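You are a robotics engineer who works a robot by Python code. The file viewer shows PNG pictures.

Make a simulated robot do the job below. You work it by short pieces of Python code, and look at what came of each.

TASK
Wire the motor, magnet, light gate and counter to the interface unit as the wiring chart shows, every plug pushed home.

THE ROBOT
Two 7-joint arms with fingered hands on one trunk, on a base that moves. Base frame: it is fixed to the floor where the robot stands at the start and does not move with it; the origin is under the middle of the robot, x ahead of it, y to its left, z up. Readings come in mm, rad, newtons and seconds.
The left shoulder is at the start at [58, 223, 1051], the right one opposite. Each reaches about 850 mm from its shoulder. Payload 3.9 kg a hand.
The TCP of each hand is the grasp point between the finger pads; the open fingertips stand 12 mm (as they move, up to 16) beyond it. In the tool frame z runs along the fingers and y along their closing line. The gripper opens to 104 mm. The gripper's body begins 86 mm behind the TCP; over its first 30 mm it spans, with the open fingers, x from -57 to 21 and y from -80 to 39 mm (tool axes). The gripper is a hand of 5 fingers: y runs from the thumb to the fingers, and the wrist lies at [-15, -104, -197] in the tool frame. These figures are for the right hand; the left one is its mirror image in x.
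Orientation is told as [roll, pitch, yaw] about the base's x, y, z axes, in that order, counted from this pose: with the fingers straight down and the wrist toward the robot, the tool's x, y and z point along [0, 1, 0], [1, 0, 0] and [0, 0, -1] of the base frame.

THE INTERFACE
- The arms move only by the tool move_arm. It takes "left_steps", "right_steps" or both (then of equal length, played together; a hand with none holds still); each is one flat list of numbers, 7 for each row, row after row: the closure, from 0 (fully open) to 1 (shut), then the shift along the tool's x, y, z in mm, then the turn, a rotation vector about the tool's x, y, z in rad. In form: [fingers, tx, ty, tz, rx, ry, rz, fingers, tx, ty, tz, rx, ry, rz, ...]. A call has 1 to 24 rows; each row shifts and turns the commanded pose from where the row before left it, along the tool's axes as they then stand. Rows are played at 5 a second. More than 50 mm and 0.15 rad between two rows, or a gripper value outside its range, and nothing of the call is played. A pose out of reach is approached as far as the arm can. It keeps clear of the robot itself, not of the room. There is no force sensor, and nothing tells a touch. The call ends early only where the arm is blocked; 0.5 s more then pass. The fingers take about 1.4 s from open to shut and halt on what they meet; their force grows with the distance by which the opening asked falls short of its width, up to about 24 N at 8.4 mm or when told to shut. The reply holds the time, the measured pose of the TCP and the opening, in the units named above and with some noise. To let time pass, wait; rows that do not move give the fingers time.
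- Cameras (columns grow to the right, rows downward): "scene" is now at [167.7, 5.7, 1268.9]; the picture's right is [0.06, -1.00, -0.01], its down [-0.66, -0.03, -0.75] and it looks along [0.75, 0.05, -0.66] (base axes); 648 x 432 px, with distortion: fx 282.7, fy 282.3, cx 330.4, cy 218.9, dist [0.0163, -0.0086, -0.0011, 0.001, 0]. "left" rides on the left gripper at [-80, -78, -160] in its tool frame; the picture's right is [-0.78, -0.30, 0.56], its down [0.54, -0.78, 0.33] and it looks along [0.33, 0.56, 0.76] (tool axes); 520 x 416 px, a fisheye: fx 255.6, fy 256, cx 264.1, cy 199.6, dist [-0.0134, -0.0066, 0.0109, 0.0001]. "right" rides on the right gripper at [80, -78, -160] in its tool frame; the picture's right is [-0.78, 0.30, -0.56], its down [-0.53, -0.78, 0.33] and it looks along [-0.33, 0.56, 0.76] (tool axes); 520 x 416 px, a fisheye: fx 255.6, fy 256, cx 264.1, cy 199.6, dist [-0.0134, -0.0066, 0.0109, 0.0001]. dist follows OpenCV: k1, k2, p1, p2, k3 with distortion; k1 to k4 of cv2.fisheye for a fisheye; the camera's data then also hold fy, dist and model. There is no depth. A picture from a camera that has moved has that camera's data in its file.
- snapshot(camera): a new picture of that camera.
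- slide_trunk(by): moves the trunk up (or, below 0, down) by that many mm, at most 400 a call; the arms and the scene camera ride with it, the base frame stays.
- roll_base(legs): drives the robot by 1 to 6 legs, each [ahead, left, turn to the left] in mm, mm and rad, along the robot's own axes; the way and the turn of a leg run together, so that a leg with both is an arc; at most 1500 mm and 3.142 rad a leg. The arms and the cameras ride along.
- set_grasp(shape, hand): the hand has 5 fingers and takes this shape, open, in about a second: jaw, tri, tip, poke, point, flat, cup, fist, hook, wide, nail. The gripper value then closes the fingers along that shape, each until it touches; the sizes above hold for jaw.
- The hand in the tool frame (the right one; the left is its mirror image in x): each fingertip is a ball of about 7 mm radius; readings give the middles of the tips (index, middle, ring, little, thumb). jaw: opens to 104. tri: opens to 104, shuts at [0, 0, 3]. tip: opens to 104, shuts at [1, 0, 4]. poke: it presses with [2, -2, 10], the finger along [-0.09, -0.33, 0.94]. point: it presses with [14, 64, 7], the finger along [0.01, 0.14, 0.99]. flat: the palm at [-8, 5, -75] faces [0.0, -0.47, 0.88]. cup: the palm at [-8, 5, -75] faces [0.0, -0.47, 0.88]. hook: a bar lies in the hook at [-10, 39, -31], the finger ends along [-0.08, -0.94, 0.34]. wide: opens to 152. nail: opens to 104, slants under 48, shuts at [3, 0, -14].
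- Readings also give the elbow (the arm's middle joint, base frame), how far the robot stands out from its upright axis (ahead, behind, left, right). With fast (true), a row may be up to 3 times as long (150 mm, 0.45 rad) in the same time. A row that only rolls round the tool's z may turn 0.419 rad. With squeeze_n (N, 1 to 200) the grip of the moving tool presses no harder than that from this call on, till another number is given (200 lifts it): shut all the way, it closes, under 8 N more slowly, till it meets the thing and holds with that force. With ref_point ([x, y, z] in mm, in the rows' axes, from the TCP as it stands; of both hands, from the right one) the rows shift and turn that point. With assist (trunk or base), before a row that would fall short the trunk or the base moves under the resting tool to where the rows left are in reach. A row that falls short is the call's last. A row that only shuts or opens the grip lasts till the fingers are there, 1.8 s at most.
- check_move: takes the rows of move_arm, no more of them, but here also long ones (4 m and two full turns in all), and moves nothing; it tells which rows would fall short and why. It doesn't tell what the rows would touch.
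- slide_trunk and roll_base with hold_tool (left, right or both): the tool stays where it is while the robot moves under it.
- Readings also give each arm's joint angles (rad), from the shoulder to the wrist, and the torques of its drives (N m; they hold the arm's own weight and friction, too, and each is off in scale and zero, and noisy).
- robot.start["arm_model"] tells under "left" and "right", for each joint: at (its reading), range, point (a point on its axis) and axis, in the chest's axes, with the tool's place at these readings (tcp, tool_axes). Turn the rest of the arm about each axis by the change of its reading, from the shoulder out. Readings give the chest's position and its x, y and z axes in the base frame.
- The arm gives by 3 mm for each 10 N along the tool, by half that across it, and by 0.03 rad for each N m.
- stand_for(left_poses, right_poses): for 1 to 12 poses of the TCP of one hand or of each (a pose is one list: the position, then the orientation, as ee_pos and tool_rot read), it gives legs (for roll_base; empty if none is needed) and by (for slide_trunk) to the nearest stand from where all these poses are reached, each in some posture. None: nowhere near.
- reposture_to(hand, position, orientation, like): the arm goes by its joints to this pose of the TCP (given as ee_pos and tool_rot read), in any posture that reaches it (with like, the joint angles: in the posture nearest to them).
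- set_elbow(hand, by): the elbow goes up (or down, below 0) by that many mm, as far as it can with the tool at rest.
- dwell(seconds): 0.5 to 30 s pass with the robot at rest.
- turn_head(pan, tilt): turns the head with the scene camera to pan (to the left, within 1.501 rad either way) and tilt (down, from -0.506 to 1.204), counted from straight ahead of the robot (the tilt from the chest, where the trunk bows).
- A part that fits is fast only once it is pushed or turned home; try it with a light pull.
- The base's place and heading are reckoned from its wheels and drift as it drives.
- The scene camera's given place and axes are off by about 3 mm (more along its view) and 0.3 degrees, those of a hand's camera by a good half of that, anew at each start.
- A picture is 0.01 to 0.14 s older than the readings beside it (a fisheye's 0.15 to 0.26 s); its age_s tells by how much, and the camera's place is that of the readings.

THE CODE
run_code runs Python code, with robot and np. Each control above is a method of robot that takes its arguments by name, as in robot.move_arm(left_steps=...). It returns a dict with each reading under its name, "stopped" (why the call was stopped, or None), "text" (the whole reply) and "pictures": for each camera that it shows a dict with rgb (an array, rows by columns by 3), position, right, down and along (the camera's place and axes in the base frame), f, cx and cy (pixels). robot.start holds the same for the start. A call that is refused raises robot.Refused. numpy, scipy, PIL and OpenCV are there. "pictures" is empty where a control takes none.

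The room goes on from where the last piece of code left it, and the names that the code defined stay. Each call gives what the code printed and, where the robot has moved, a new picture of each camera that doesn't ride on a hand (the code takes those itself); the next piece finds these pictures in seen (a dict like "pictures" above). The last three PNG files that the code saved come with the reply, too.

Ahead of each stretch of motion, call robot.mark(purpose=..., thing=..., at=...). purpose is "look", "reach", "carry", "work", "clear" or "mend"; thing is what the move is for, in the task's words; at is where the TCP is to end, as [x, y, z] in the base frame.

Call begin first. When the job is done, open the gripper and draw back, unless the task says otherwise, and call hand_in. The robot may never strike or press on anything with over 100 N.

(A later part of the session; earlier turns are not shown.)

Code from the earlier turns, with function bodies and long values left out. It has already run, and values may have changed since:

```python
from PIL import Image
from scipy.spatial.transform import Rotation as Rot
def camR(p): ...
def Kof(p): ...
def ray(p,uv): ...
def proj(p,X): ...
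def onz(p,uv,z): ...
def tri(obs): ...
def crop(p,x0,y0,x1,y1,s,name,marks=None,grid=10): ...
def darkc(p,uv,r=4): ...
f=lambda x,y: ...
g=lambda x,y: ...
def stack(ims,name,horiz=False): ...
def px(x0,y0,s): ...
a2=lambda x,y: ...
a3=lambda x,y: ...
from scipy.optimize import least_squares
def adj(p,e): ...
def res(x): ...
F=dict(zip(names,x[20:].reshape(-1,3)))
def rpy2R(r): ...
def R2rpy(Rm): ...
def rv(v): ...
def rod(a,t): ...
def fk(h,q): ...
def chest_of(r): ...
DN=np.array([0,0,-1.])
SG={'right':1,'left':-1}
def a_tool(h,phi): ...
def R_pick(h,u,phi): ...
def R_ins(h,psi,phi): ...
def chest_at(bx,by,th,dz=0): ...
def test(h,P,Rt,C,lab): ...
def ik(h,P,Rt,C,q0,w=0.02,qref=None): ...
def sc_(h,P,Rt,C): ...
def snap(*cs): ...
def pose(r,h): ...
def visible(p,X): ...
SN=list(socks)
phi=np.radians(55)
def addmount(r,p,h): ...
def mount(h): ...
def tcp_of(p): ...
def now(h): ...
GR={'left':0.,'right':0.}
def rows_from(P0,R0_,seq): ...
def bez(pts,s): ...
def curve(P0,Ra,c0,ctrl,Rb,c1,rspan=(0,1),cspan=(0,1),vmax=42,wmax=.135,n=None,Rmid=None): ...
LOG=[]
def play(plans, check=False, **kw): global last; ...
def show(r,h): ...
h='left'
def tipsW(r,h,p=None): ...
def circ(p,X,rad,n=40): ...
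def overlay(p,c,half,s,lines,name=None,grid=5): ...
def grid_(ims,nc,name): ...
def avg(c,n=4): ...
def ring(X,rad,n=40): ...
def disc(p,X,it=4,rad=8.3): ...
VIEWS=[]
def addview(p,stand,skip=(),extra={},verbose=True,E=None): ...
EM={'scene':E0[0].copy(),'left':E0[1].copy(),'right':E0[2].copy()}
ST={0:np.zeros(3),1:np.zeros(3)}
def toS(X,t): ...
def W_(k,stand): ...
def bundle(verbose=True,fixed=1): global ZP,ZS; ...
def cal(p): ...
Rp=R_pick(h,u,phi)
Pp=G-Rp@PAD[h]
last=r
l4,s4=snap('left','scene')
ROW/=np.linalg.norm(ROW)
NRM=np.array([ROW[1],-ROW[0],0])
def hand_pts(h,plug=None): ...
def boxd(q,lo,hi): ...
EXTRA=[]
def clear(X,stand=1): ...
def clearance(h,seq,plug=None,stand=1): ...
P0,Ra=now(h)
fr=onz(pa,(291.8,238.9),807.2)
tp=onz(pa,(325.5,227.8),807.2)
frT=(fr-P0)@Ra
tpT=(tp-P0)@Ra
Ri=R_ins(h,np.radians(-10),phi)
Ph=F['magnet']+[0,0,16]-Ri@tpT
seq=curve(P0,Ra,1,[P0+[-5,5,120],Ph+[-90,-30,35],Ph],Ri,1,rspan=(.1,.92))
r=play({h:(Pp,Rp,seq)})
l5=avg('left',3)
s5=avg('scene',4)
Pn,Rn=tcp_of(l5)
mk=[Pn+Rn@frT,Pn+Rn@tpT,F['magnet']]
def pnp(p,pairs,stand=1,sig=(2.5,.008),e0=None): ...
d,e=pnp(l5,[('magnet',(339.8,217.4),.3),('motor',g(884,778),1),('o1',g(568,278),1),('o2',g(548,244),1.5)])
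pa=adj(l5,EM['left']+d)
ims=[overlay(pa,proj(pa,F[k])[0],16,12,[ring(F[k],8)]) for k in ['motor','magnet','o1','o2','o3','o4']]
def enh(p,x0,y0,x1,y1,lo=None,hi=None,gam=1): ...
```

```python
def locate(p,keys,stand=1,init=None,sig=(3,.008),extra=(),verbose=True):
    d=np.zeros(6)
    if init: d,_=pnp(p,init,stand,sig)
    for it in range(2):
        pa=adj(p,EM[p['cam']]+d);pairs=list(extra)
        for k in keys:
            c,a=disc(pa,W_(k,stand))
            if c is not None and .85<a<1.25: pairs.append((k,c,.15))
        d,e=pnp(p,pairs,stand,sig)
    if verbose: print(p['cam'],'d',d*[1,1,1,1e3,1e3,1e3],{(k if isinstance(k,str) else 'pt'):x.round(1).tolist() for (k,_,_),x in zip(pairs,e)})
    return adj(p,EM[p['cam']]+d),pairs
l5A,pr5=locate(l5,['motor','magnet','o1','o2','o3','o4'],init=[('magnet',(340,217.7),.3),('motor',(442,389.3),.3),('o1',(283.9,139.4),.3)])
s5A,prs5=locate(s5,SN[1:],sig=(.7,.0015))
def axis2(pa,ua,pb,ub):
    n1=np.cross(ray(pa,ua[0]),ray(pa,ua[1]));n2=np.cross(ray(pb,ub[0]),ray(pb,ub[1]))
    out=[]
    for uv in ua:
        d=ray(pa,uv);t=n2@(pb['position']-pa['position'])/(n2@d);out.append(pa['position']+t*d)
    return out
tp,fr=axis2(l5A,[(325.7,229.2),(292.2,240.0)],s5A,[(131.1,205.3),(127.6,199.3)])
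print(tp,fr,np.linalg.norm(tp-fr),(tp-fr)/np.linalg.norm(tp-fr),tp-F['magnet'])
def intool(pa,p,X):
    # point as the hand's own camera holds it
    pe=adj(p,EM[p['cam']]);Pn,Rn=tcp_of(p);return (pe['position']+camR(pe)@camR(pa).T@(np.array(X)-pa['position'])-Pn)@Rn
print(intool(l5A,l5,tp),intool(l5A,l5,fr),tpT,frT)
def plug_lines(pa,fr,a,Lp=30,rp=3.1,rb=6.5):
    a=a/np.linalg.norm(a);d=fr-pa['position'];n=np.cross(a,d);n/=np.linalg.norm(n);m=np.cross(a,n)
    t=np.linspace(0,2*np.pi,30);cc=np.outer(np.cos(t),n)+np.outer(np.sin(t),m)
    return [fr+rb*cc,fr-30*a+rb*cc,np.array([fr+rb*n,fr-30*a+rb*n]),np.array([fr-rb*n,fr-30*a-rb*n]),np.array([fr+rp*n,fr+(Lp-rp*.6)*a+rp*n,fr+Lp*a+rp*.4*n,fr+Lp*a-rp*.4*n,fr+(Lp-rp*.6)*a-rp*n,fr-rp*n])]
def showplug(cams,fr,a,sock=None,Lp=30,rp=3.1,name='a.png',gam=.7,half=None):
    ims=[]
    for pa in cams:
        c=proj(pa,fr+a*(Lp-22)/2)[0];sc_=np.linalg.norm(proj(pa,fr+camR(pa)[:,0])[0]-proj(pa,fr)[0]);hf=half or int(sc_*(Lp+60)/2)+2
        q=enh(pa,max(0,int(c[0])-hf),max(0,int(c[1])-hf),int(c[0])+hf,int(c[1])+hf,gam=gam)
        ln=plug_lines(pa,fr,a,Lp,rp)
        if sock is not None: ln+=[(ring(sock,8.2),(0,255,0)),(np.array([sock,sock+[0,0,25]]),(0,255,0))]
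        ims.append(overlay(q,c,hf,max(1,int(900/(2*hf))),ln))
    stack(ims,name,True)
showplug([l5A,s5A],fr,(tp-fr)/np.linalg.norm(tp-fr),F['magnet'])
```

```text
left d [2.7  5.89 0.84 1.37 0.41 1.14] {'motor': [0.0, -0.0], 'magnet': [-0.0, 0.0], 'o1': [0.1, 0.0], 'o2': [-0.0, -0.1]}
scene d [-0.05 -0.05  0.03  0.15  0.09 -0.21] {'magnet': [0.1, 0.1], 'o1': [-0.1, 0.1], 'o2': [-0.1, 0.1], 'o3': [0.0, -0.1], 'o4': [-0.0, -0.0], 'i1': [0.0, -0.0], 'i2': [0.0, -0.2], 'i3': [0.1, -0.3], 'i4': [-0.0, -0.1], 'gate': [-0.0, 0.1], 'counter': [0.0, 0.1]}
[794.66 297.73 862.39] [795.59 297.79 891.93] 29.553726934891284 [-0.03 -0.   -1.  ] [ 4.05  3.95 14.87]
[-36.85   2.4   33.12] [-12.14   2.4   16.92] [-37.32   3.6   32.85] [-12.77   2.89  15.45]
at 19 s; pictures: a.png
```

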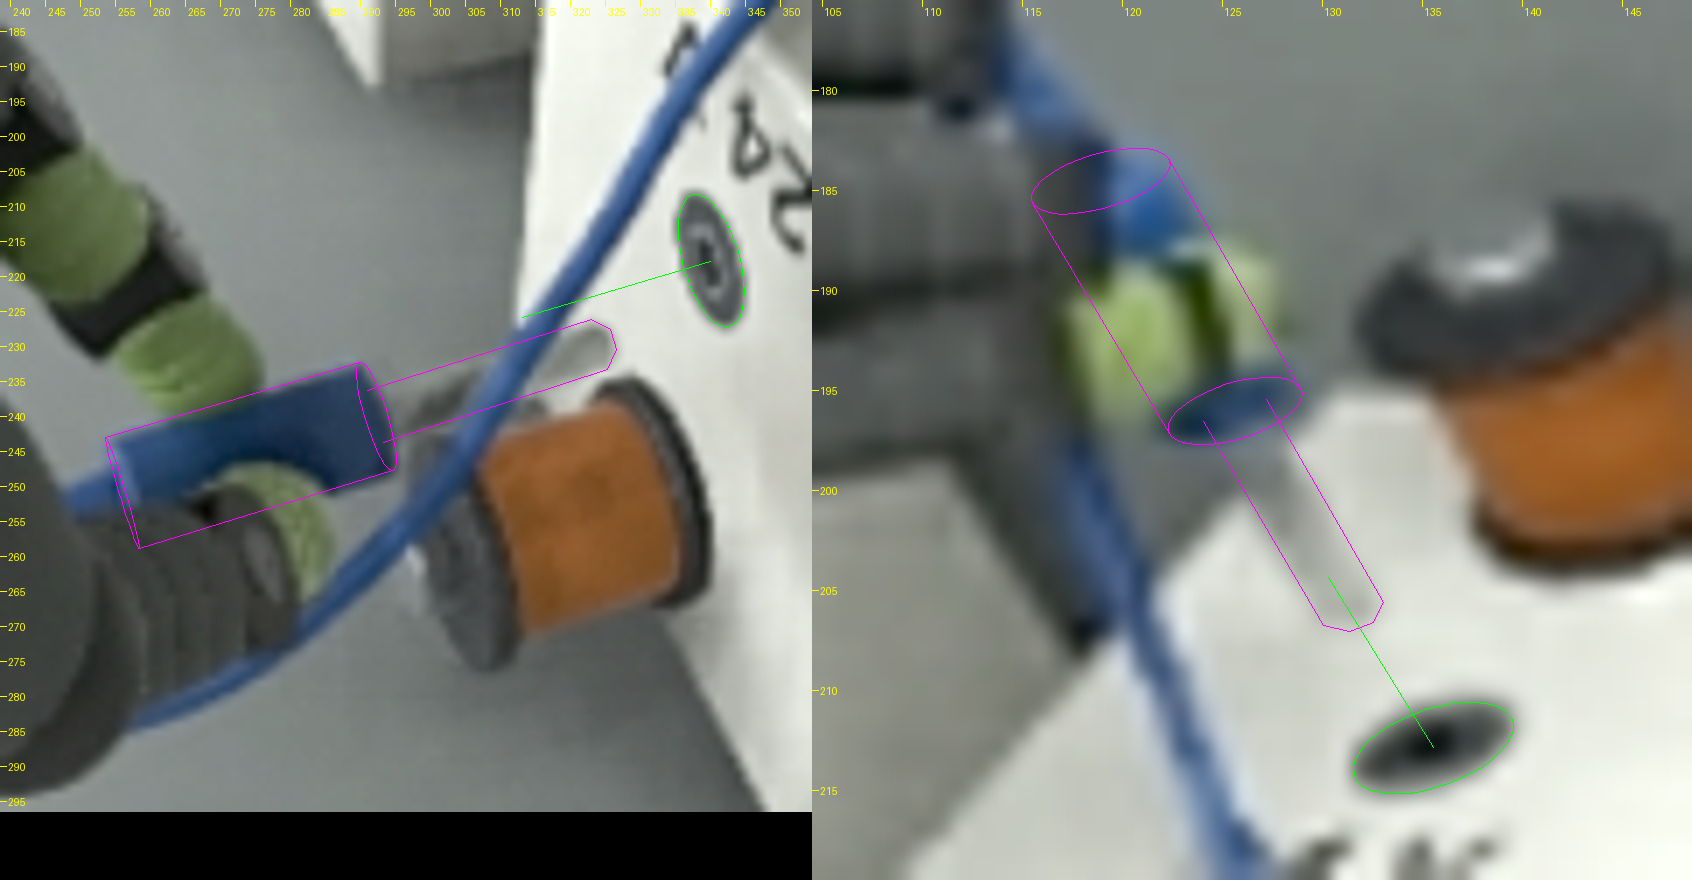

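```python
def addpairs(p,pairs,stand=1,extra={}):
    obs={k:(np.array(c),s) for k,c,s in pairs if isinstance(k,str)}
    for k,v in extra.items(): obs[k]=(np.array(v,float),.5)
    VIEWS.append(dict(p=p,stand=stand,obs=obs))
off=tp-F['magnet']
addpairs(l5,pr5);addpairs(s5,prs5)
bundle()
P0,Ra=now(h)
T1=P0+[-off[0],-off[1],-(off[2]-3.5)]
seq=[(P0+(T1-P0)*np.array([.8,.8,.45]),Ra,1),(P0+(T1-P0)*np.array([1,1,.85]),Ra,1),(T1,Ra,1)]
r=play({h:(P0,Ra,seq)});show(r,h)
l6=avg('left',3);s6=avg('scene',4);Pn,Rn=tcp_of(l6);print(Pn-T1,Rot.from_matrix(Ra.T@Rn).as_rotvec()*1000)
l6A,pr6=locate(l6,['motor','magnet','o1','o2','o3','o4'],init=None);s6A,prs6=locate(s6,SN[2:],sig=(.7,.0015))
def fromcam(pa,pb,X):  # carry a point fixed to the hand from located view pa to located view pb
    return pb['position']+camR(pb)@camR(pa).T@(np.array(X)-pa['position'])
tp6,fr6=fromcam(l5A,l6A,tp),fromcam(l5A,l6A,fr);print(tp6-F['magnet'],fr6-F['magnet'])
showplug([l6A,s6A],fr6,(tp6-fr6)/np.linalg.norm(tp6-fr6),F['magnet'])
```

```text
cost 39.31389873713117 ZS 847.8912724402385 ZP 807.3807391689323
{'scene': array([ 1.62,  0.74,  8.8 , -0.18, -0.34,  0.15]), 'left': array([ 0.89,  2.55,  0.61, -0.14,  0.12, -0.1 ]), 'right': array([ 0.32,  2.39, -2.36, -0.2 , -0.13,  0.02])}
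{1: array([0., 0., 0.]), 0: array([ 0.81,  0.77, -2.71])}
('scene', np.float64(0.2), array([-0.05,  0.01, -0.03, -0.09, -0.2 ,  0.34]))
('left', np.float64(0.24), array([-0.16, -0.1 , -0.02,  0.34, -0.9 , -0.49]))
('right', np.float64(0.21), array([-0.09,  0.25,  0.23, -1.63,  0.04, -0.6 ]))
('scene', np.float64(0.03), array([ 0.14,  0.05, -0.07, -0.2 , -0.09, -0.36]))
('left', np.float64(0.04), array([ 0.06,  0.13,  0.14, -1.3 , -0.11, -0.9 ]))
('right', np.float64(0.03), array([ 0.12, -0.1 , -0.31,  0.62, -0.32,  0.69]))
('left', np.float64(0.13), array([-0.02,  0.03, -0.61, -0.03,  0.52,  0.41]))
('scene', np.float64(0.04), array([ 0.01, -0.02,  0.1 ,  0.1 ,  0.04,  0.31]))
('left', np.float64(0.03), array([0.19, 0.06, 0.3 , 0.18, 0.68, 0.57]))
('scene', np.float64(0.09), array([-0.03, -0.01,  0.04,  0.03,  0.04, -0.14]))
t 20.7 left pos [780.4, 292.9, 901.8] rot [0.958, -0.008, -1.742] w 6.7 tips [-0.9, 8.7, 3.7] [-1.5, -11.8, 2.5] 
 q [1.269, 1.012, -0.635, 0.799, 2.073, -1.422, -2.447] tau [11.49, 7.64, 2.86, 2.58, 0.98, 0.36, -0.09] el [375.5, 295.9, 983.4] chest [168.0, -199.6, 1057.6]
[ 0.83 -1.28 -0.45] [ 1.   -1.74  1.12]
left d [-0.15 -0.55  1.03 -2.64  1.71  0.46] {'o1': [-0.0, -0.0], 'o2': [0.0, 0.0]}
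scene d [ 0.05 -0.04  0.05  0.11  0.09  0.4 ] {'o1': [-0.0, 0.2], 'o2': [0.0, -0.1], 'o3': [0.0, -0.0], 'o4': [-0.0, 0.1], 'i1': [0.0, 0.0], 'i2': [0.0, -0.1], 'i3': [0.1, -0.2], 'i4': [-0.0, -0.0], 'gate': [-0.0, 0.1], 'counter': [0.0, 0.0]}
[ 1.27 -1.74  3.01] [ 2.26 -1.74 32.54]
at 21 s; pictures: scene, a.png
```

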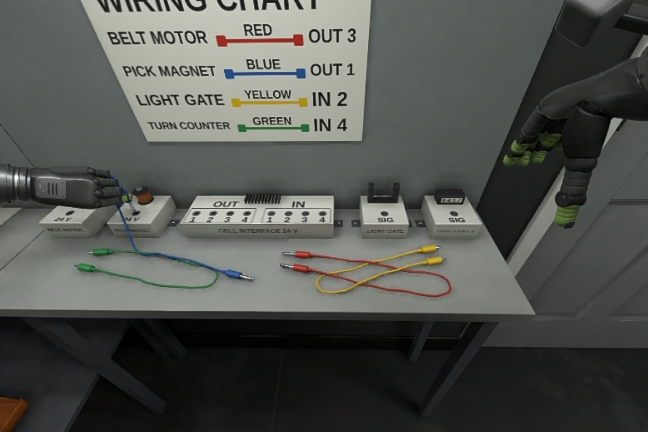

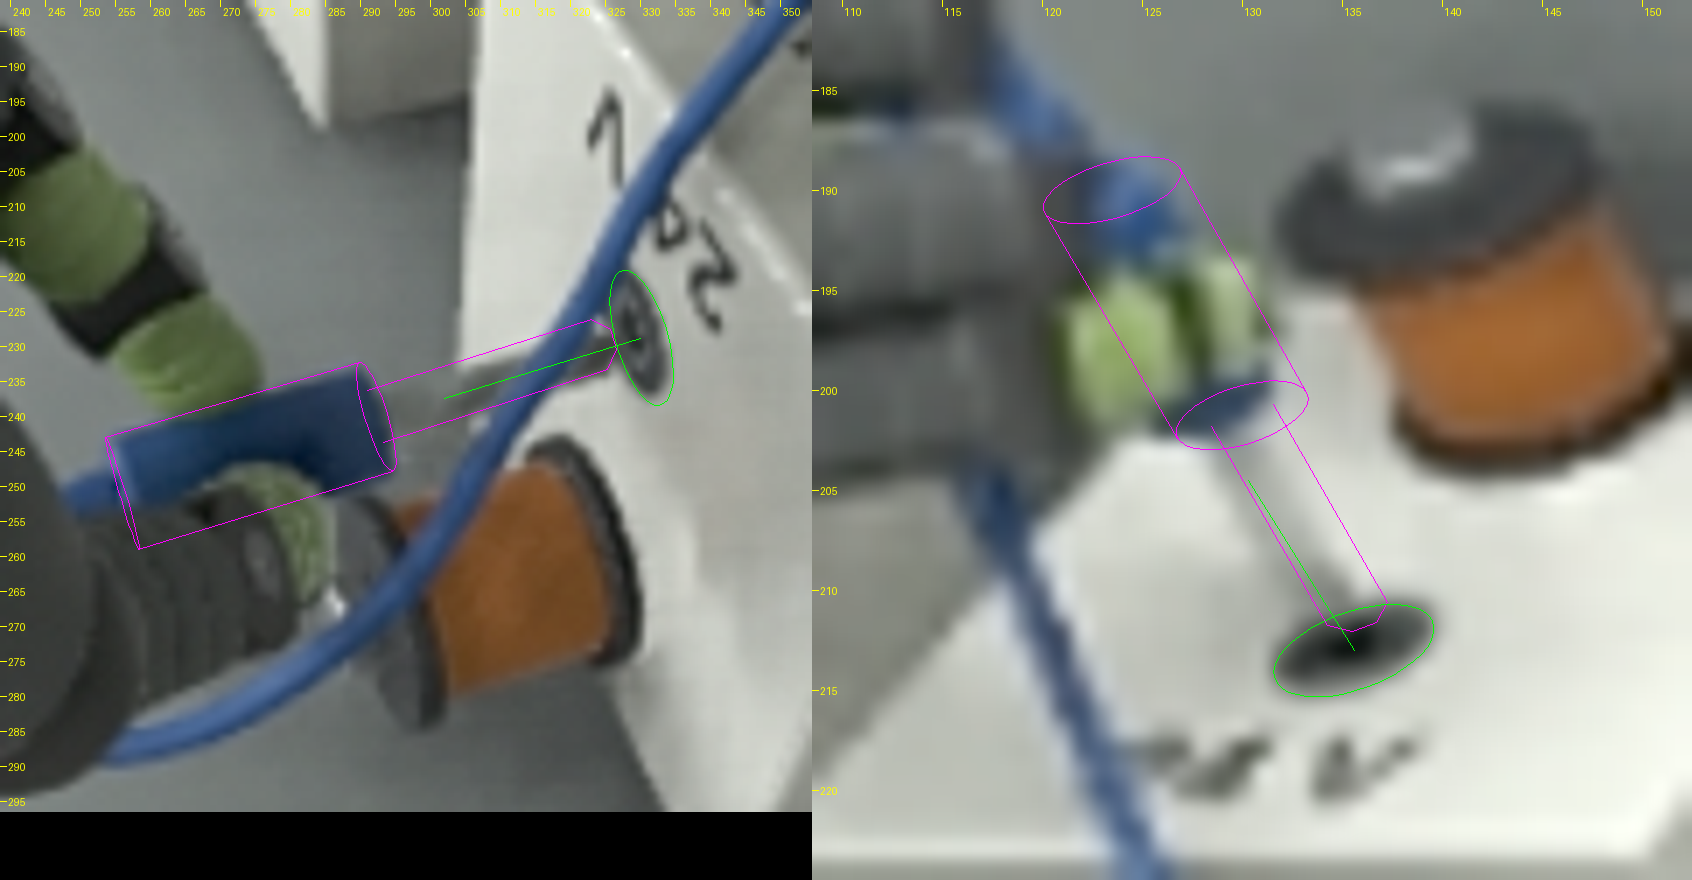

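```python
robot.mark(purpose="work",thing="push the blue plug into the magnet's socket",at=(Pn-[0,0,34]).round().tolist())
def step(h,dws,c=None,**kw):
    P0,Ra=now(h);seq=[];P=P0
    for i,d in enumerate(dws):
        P=P+np.array(d,float);seq.append((P,Ra,GR[h] if c is None else (c[i] if hasattr(c,'__len__') else c)))
    r=play({h:(P0,Ra,seq)},**kw);P1,R1=now(h)
    print('moved',P1-P0,'asked',P-P0,'rot',Rot.from_matrix(R1@Ra.T).as_rotvec()*1000);show(r,h);return r
r=step(h,[[0,0,-3]]*3)
l7,s7=avg('left',2),avg('scene',3)
def view2(l,s,X,name='a.png',hl=50,hs=22,gam=.75):
    ims=[]
    for p,hf in [(l,hl),(s,hs)]:
        pa=cal(p);c=proj(pa,X)[0];q=enh(pa,max(0,int(c[0])-hf),max(0,int(c[1])-hf),int(c[0])+hf,int(c[1])+hf,gam=gam)
        ims.append(overlay(q,c,hf,int(800/(2*hf)),[]))
    stack(ims,name,True)
view2(l7,s7,F['magnet']+[0,0,22])
```

```text
moved [  0.12  -1.27 -10.2 ] asked [ 0.  0. -9.] rot [-0.01 -0.02 -1.67]
t 21.7 left pos [780.6, 294.2, 893.2] rot [0.958, -0.008, -1.742] w 6.7 tips [-0.9, 8.7, 3.7] [-1.5, -11.8, 2.5] 
 q [1.246, 1.011, -0.628, 0.799, 2.077, -1.414, -2.463] tau [11.71, 8.0, 2.96, 2.47, 1.05, 0.34, -0.07] el [375.5, 294.7, 978.9] chest [168.0, -199.7, 1057.6]
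at 22 s; pictures: scene, a.png
```

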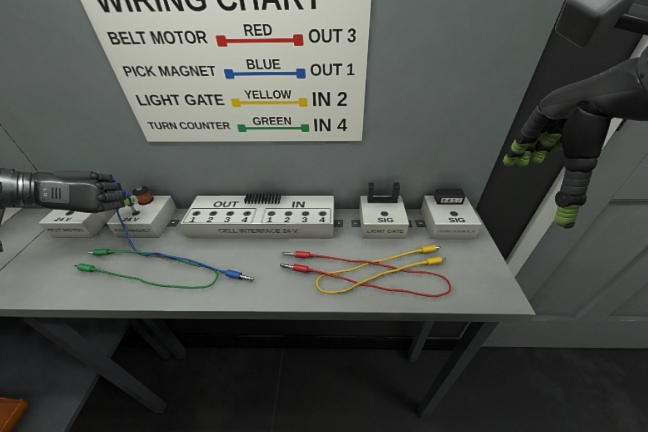

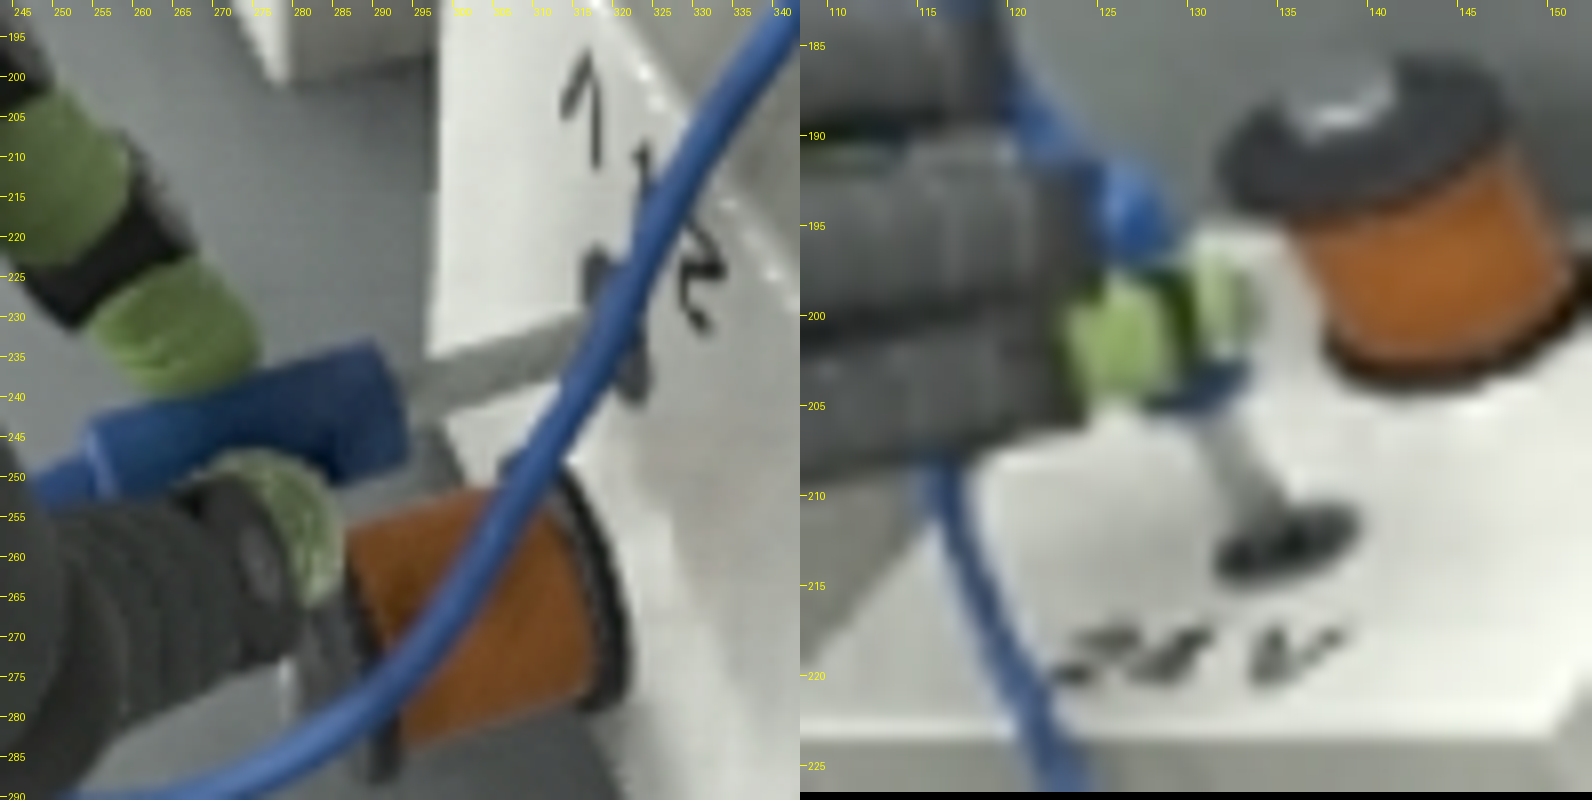

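```python
r=step(h,[[0,0,-5],[0,0,-6],[0,0,-5],[0,0,-4],[0,0,-3],[0,0,-2.5]])
l8,s8=avg('left',2),avg('scene',3)
view2(l8,s8,F['magnet']+[0,0,15])
```

```text
moved [ -7.37   2.86 -17.77] asked [  0.    0.  -25.5] rot [-3.69 -5.15  2.79]
t 23.4 left pos [775.4, 294.5, 872.3] rot [0.963, -0.009, -1.743] w 5.4 tips [-2.6, 6.3, 2.7] [-0.2, -6.0, 0.8] 
 q [1.189, 1.005, -0.607, 0.791, 2.093, -1.398, -2.506] tau [9.93, 4.58, 1.28, 1.39, 0.04, 1.87, -0.24] el [369.7, 293.1, 968.9] chest [166.3, -201.3, 1057.2]
at 23 s; pictures: scene, a.png
```

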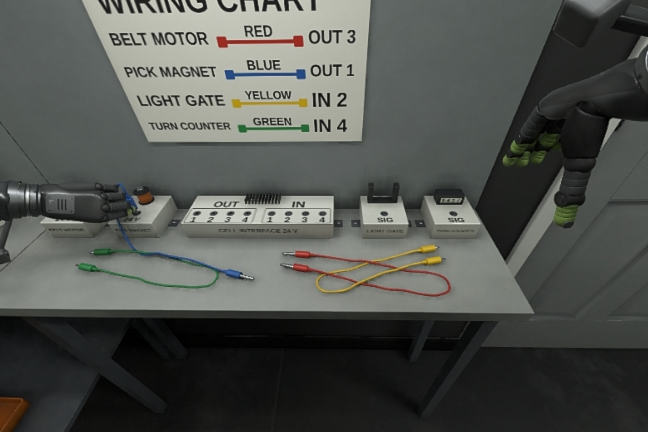

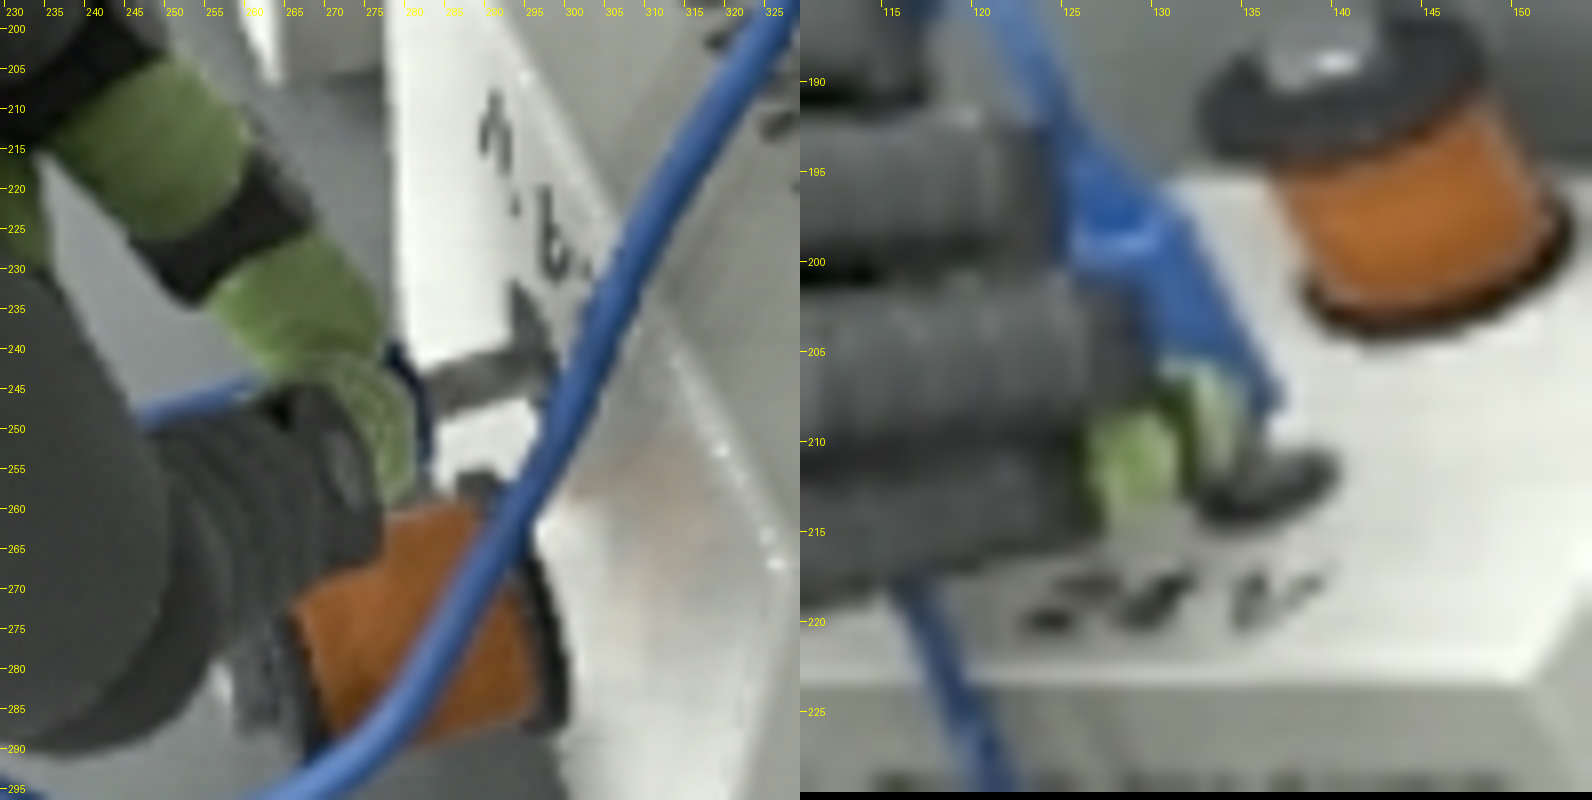

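```python
def force(r,r0,h):
    q=np.array(r[h+'_joint angles']);p,Rm,pts,ax=fk(h,q);C=chest_of(r)
    J=np.cross(ax,(p-pts)/1000);dt=np.array(r[h+'_joint torques'])-np.array(r0[h+'_joint torques'])
    w=1/np.array([.6,.6,.4,.3,.08,.08,.06])
    f_=np.linalg.lstsq(J*w[:,None],dt*w,rcond=None)[0];return C[1]@f_,(dt-J@f_)
print('force by the hand',force(LOG[-1],LOG[-2],h))
print('at table',force(LOG[1],LOG[0],h))
s8A,_=locate(s8,SN[2:],sig=(1.5,.003))
l8A,pr8=locate(l8,['motor'],sig=(1,.002))
fr8=F['magnet']+[0,0,11.5]
showplug([l8A,s8A],fr8,DN,F['magnet'])
Image.fromarray(l8['rgb']).resize((1040,832),Image.BICUBIC).save('b.png')
print(tipsW(last,h,l8)-F['magnet'])
```

```text
force by the hand (array([10.73,  0.61, -7.24]), array([ 0.45, -0.27,  0.07, -0.05, -0.03, -0.02, -0.02]))
at table (array([-2.14,  1.04, -2.19]), array([ 0.17, -0.39,  0.16,  0.01, -0.01, -0.02, -0.02]))
scene d [ 0.1  -0.04  0.06  0.09 -0.01  0.22] {'o1': [-0.0, 0.2], 'o2': [0.0, 0.0], 'o3': [-0.0, 0.0], 'o4': [0.0, 0.0], 'i1': [0.0, -0.0], 'i2': [0.0, -0.2], 'i3': [0.1, -0.2], 'i4': [-0.1, -0.1], 'gate': [-0.0, 0.1], 'counter': [0.0, 0.1]}
Traceback (most recent call last):
  File "code27", line 10, in locate
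    d,e=pnp(p,pairs,stand,sig)
        ~~~^^^^^^^^^^^^^^^^^^^
  File "code26", line 6, in pnp
    so=least_squares(fr_,np.zeros(6),x_scale=[1,1,1,.003,.003,.003],loss='soft_l1')
  File "code26", line 5, in <lambda>
    fr_=lambda d:np.r_[((proj(adj(p,e0+d),X)-uv)/sg).ravel(),d[:3]/sig[0],d[3:]/sig[1]]
                         ~~~~^^^^^^^^^^^^^^^
  File "code2", line 12, in proj
    X=np.atleast_2d(np.array(X,float)); c=(X-p['position'])@camR(p)
                                           ~^~~~~~~~~~~~~~
ValueError: operands could not be broadcast together with shapes (1,0) (3,)
at 23 s; pictures: none, as the robot has not moved
```

```python
l8A=cal(l8)
fr8=F['magnet']+[0,0,11.5]
showplug([l8A,s8A],fr8,DN,F['magnet'])
Image.fromarray(l8['rgb']).resize((1040,832),Image.BICUBIC).save('b.png')
print(tipsW(last,h,l8)-F['magnet'],tipsW(LOG[-2],h,l7)-F['magnet'],tipsW(LOG[-3],h,l6)-F['magnet'])
for k in F: print(k,F[k],end=';')
```

```text
[[-13.21  -5.13  21.64]
 [-11.31   7.05  24.58]] [[ -4.53 -10.64  40.23]
 [ -2.29   9.78  40.29]] [[-4.63 -9.37 50.43]
 [-2.44 11.06 50.48]]
bF_f [700.41  11.91 807.48];bF_r [699.77  41.89 807.34];bF_t [700.62 -17.8  807.51];bN_f [661.78  11.87 807.44];bN_r [660.38  41.78 807.42];bN_t [662.95 -17.35 807.35];rF_f [718.73 -84.36 807.34];rF_r [ 717.17 -114.99  807.51];rF_t [719.22 -55.11 807.15];rN_f [683.33 -86.28 807.29];rN_r [ 678.59 -116.55  807.51];rN_t [688.25 -56.81 807.17];gF_c [696.96 339.1  807.37];gN_c [657.79 342.83 807.45];yF_c [ 749.89 -371.07  807.39];yN_c [ 717.58 -376.06  807.35];scr1 [805.57 231.74 804.83];scr2 [ 826.9  -211.12  804.66];ic1 [757.47 173.98 848.41];ic2 [ 774.58 -160.98  847.17];ic3 [859.19 180.69 849.29];ic4 [ 878.22 -157.48  847.11];chart1 [865.33 241.93 987.93];chart2 [ 881.25 -216.92  990.63];motor [779.22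 447.73 847.85];magnet [786.86 292.68 847.91];o1 [793.48 153.05 847.93];o2 [795.5  114.21 847.9 ];o3 [797.25  75.22 847.87];o4 [799.19  36.3  847.89];i1 [801.97 -19.49 847.91];i2 [803.78 -58.32 847.88];i3 [805.76 -97.1  847.88];i4 [ 807.68 -135.99  847.87];gate [ 814.62 -275.44  847.88];counter [ 822.42 -429.66  847.92];
at 23 s; pictures: a.png, b.png
```

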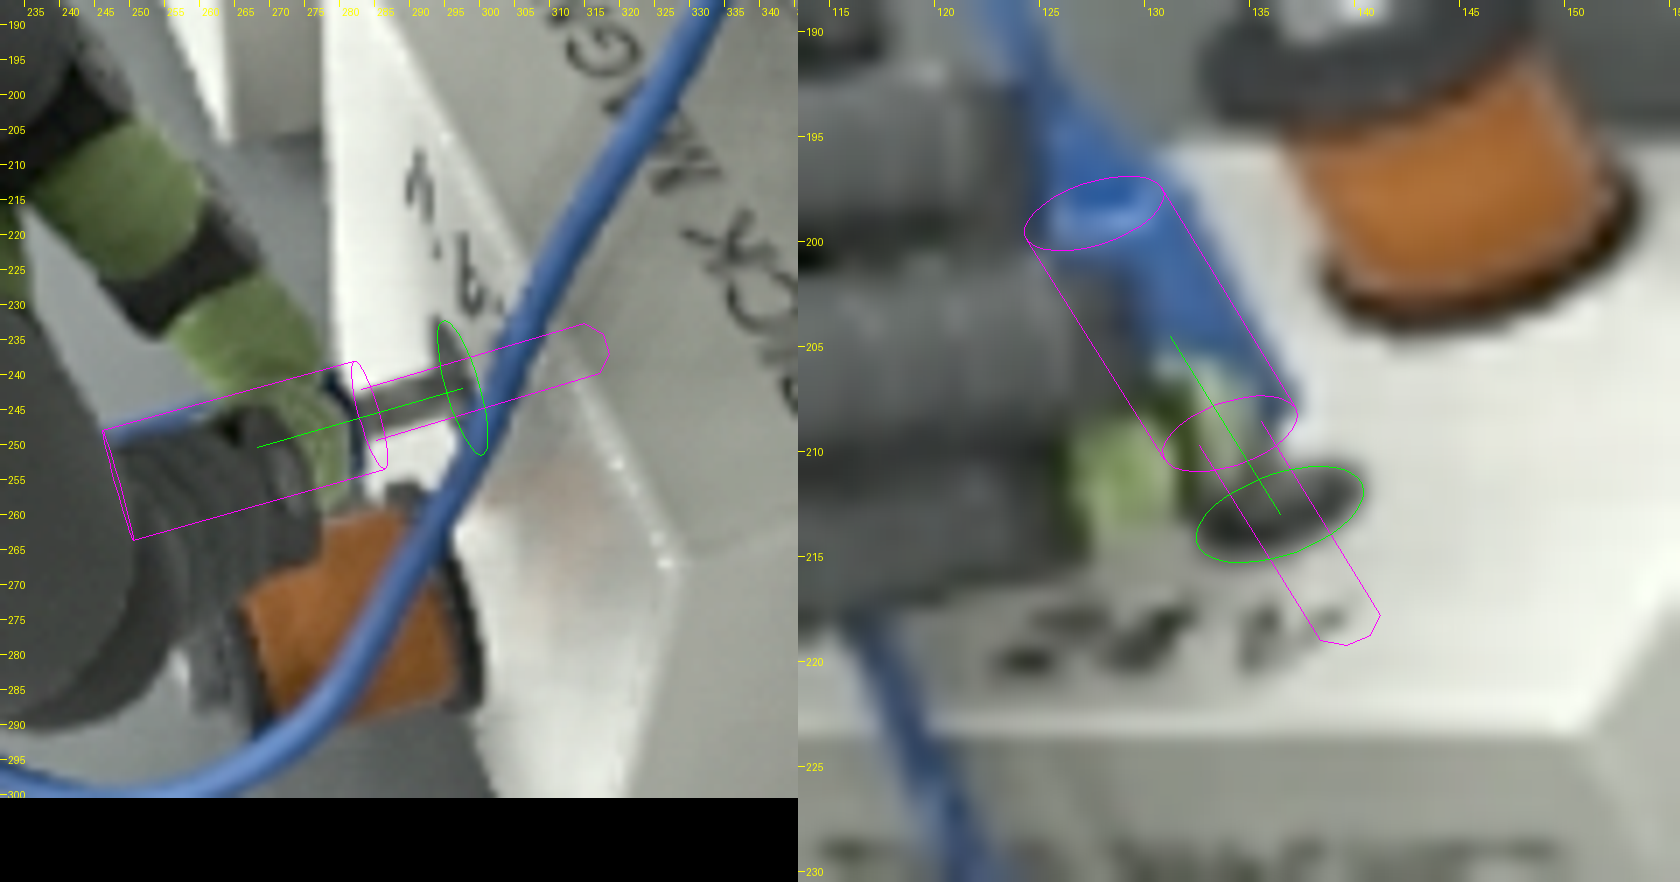

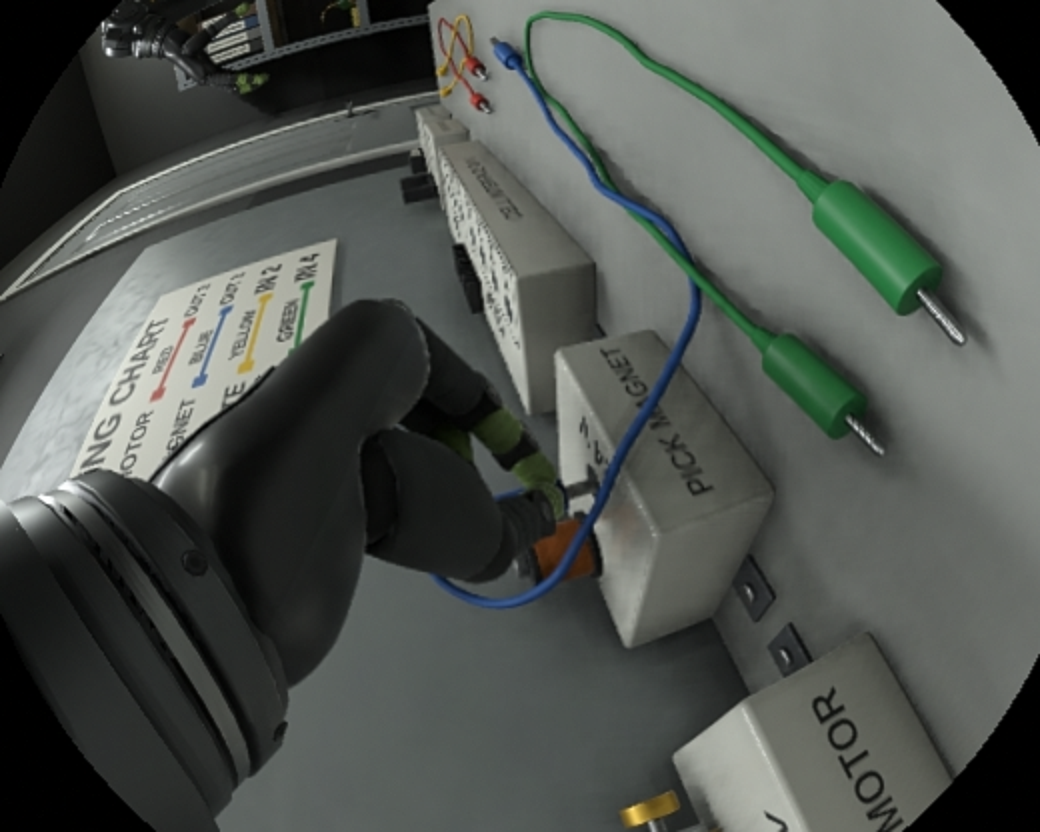

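```python
robot.mark(purpose="mend",thing="grip the blue plug deeper after the fingers slipped",at=[787,293,885])
r=step(h,[[-5,0,5],[0,0,3],[3,0,6],[5.5,0,3],[2.4,0,1.2]],c=[.76]*5)
l9,s9=avg('left',2),avg('scene',3)
print(tipsW(last,h,l9)-F['magnet'],tipsW(last,h)-F['magnet'])
showplug([cal(l9),cal(s9)],F['magnet']+[0,0,12.3],DN,F['magnet'])
```

```text
moved [12.   -1.09 11.76] asked [ 5.9  0.  18.2] rot [ 3.14  4.98 -1.65]
t 25.0 left pos [786.8, 293.0, 886.7] rot [0.957, -0.009, -1.742] w 26.8 tips [-0.1, 19.9, 4.3] [-0.9, -20.9, 3.1] 
 q [1.272, 0.993, -0.668, 0.754, 2.093, -1.41, -2.491] tau [11.73, 7.5, 2.79, 2.56, 0.99, 0.29, -0.1] el [380.3, 290.2, 981.2] chest [169.0, -199.7, 1056.6]
[[ -0.87 -20.06  34.62]
 [  4.7   20.38  34.35]] [[ -0.05 -19.9   36.41]
 [  5.48  20.55  36.08]]
at 25 s; pictures: scene, a.png
```

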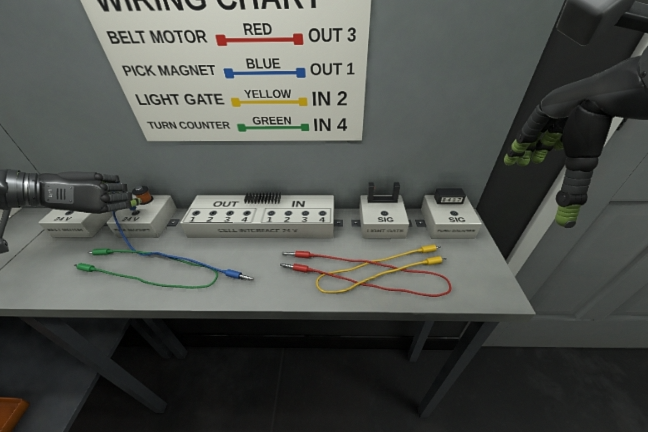

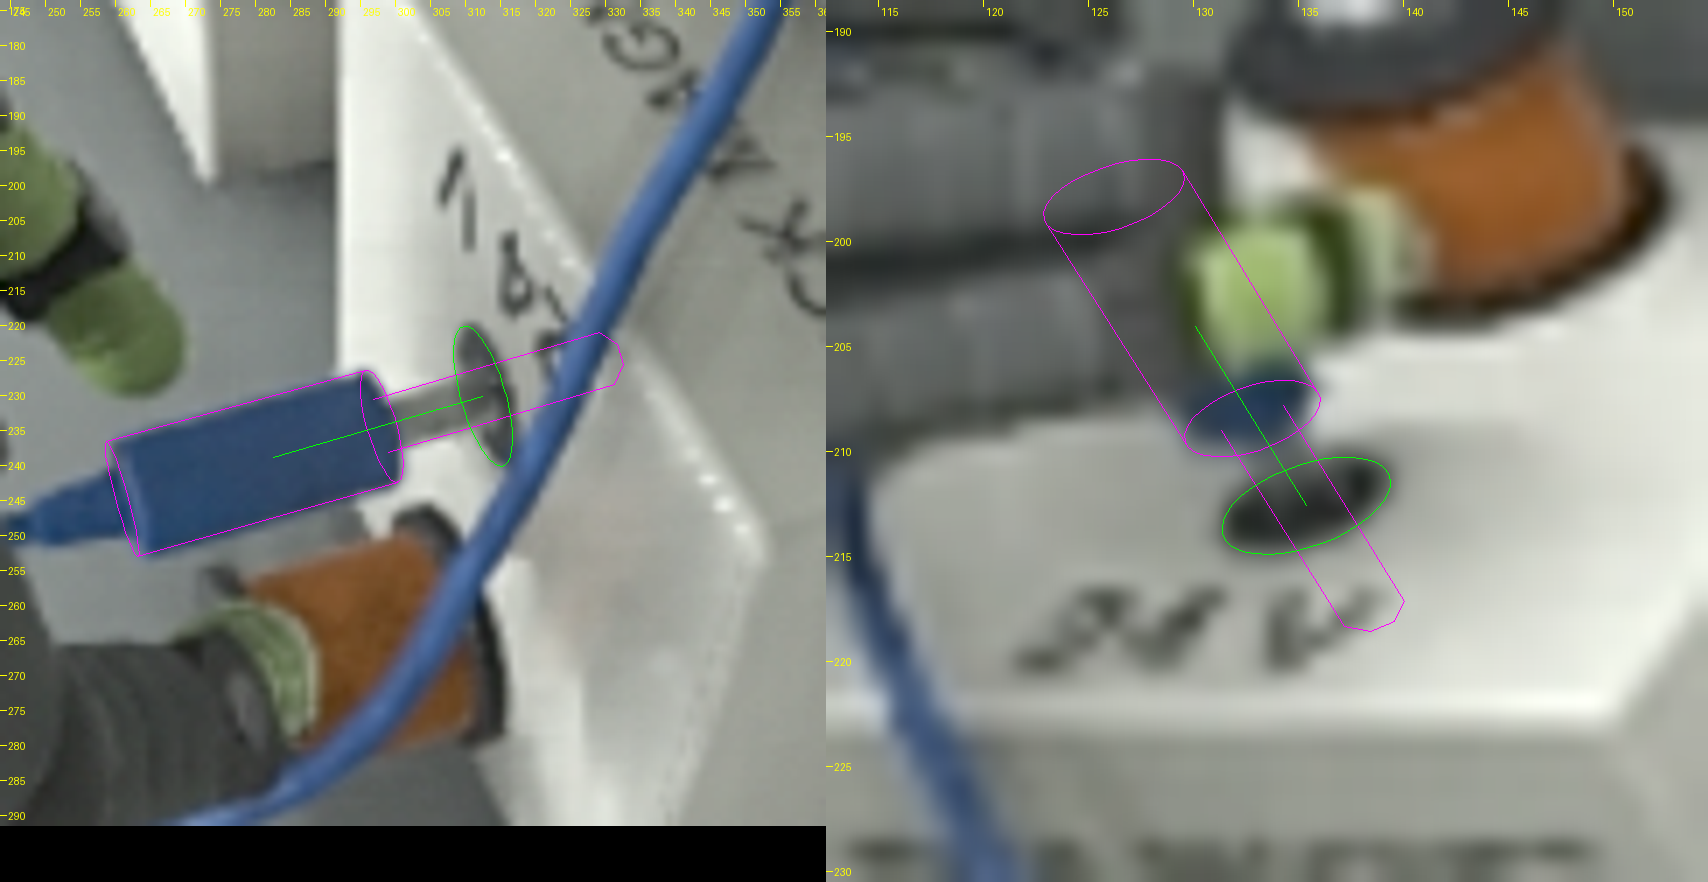

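```python
r_free=last
r=robot.move_arm(left_steps=[1,0,0,0,0,0,0]);last=r;LOG.append(r);GR[h]=1;show(r,h);print(force(r,r_free,h))
l10,s10=avg('left',2),avg('scene',2)
print(tipsW(last,h,l10)-F['magnet'],tipsW(last,h)-F['magnet'])
showplug([cal(l10),cal(s10)],F['magnet']+[0,0,11.7],DN,F['magnet'])
```

```text
t 26.7 left pos [787.0, 293.0, 886.7] rot [0.959, -0.007, -1.745] w 6.0 tips [-0.8, 9.0, 4.7] [-0.4, -11.3, 1.5] 
 q [1.272, 0.993, -0.667, 0.754, 2.093, -1.41, -2.491] tau [12.04, 7.5, 2.62, 1.72, 0.79, -0.03, -0.1] el [380.3, 290.2, 981.2] chest [169.1, -199.8, 1056.6]
(array([-1.92,  0.6 , -0.34]), array([ 0.82, -0.78,  0.05, -0.51, -0.01, -0.04, -0.06]))
[[ 1.17 -9.38 33.74]
 [ 2.29 11.05 35.75]] [[ 1.91 -9.15 35.5 ]
 [ 3.08 11.27 37.52]]
at 27 s; pictures: scene, a.png
```

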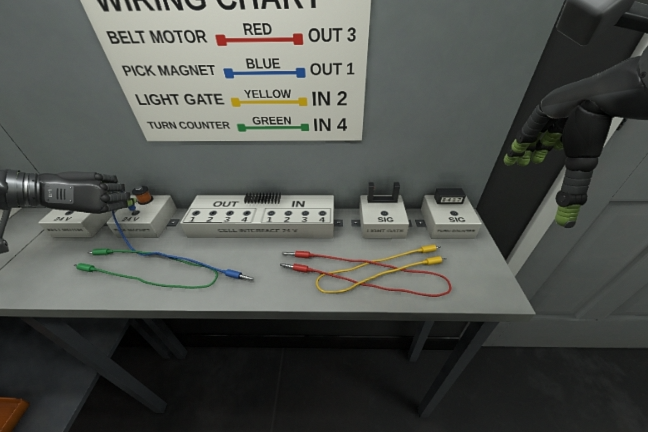

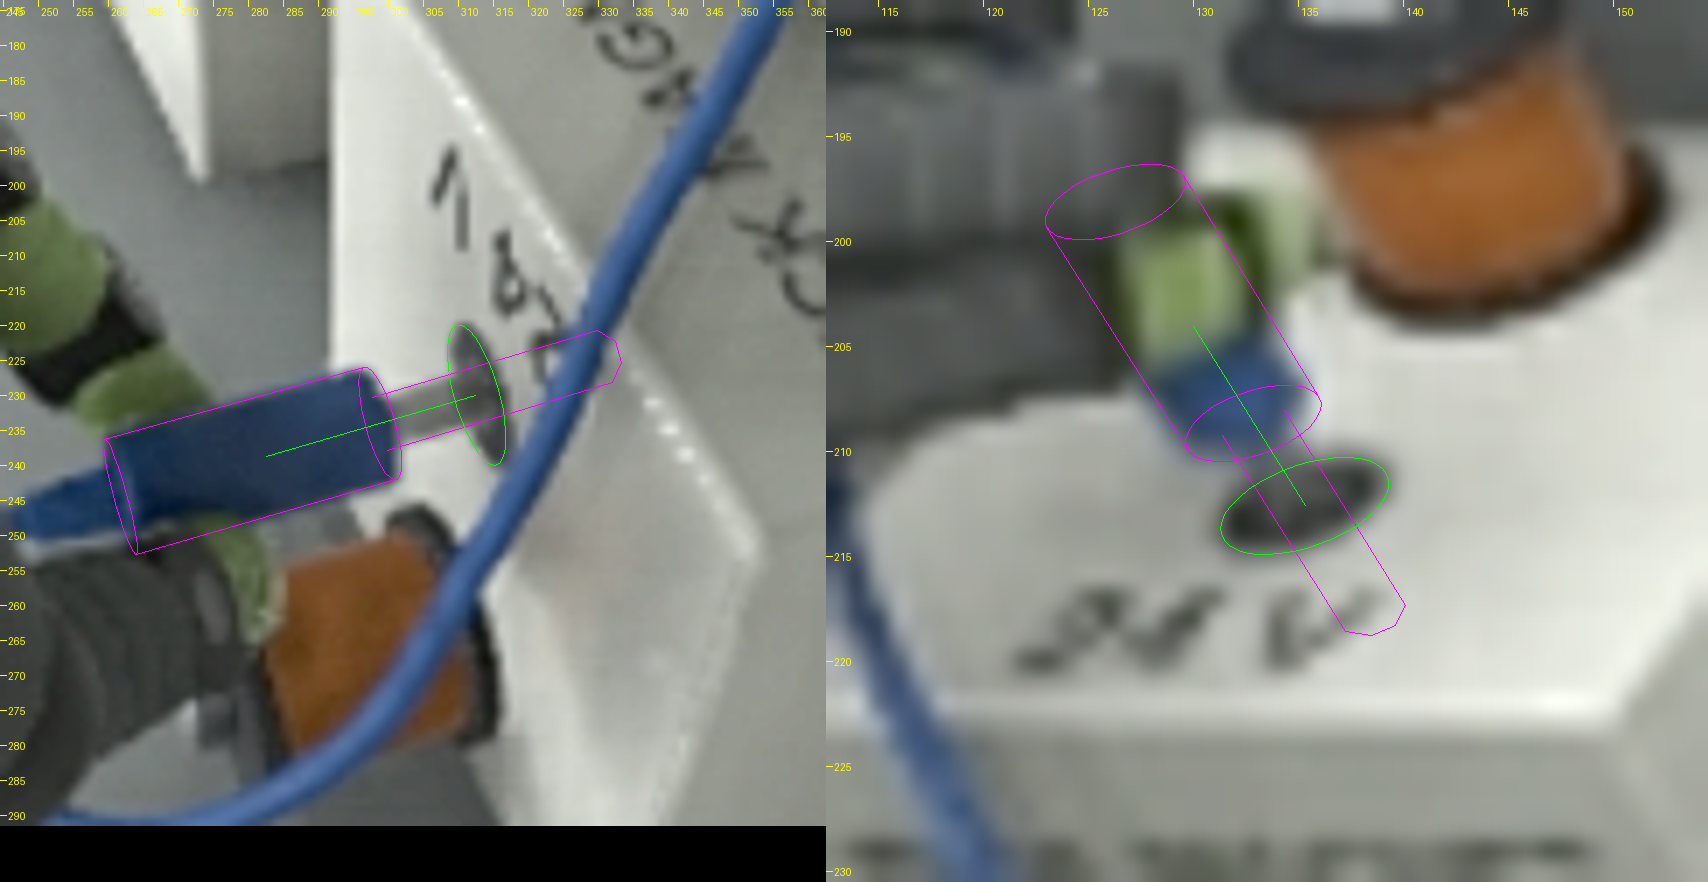

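```python
robot.mark(purpose="work",thing="push the blue plug home in the magnet's socket",at=[787,293,873])
r=step(h,[[0,0,-3]]*4);print(force(r,r_free,h))
l11,s11=avg('left',2),avg('scene',2)
print(tipsW(last,h,l11)-F['magnet'],tipsW(last,h)-F['magnet'])
showplug([cal(l11),cal(s11)],F['magnet']+[0,0,0],DN,F['magnet'])
```

```text
moved [-0.01  0.14 -3.47] asked [  0.   0. -12.] rot [ -6.62 -11.91   1.88]
t 27.8 left pos [785.2, 291.9, 881.5] rot [0.971, -0.012, -1.74] w 5.6 tips [-0.8, 9.0, 4.7] [1.8, -11.1, 2.1] 
 q [1.251, 0.99, -0.654, 0.75, 2.101, -1.4, -2.51] tau [5.41, 6.16, -0.57, -0.06, -1.44, -1.54, 0.18] el [379.2, 287.6, 973.9] chest [167.1, -201.4, 1058.4]
(array([ -6.55,   0.4 , -11.71]), array([ 1.58, -1.67,  1.24, -0.14, -0.18, -0.11, -0.19]))
[[ 1.22 -9.25 30.36]
 [ 3.96 10.71 33.72]] [[  0.2  -10.27  30.39]
 [  2.92   9.7   33.76]]
at 28 s; pictures: scene, a.png
```

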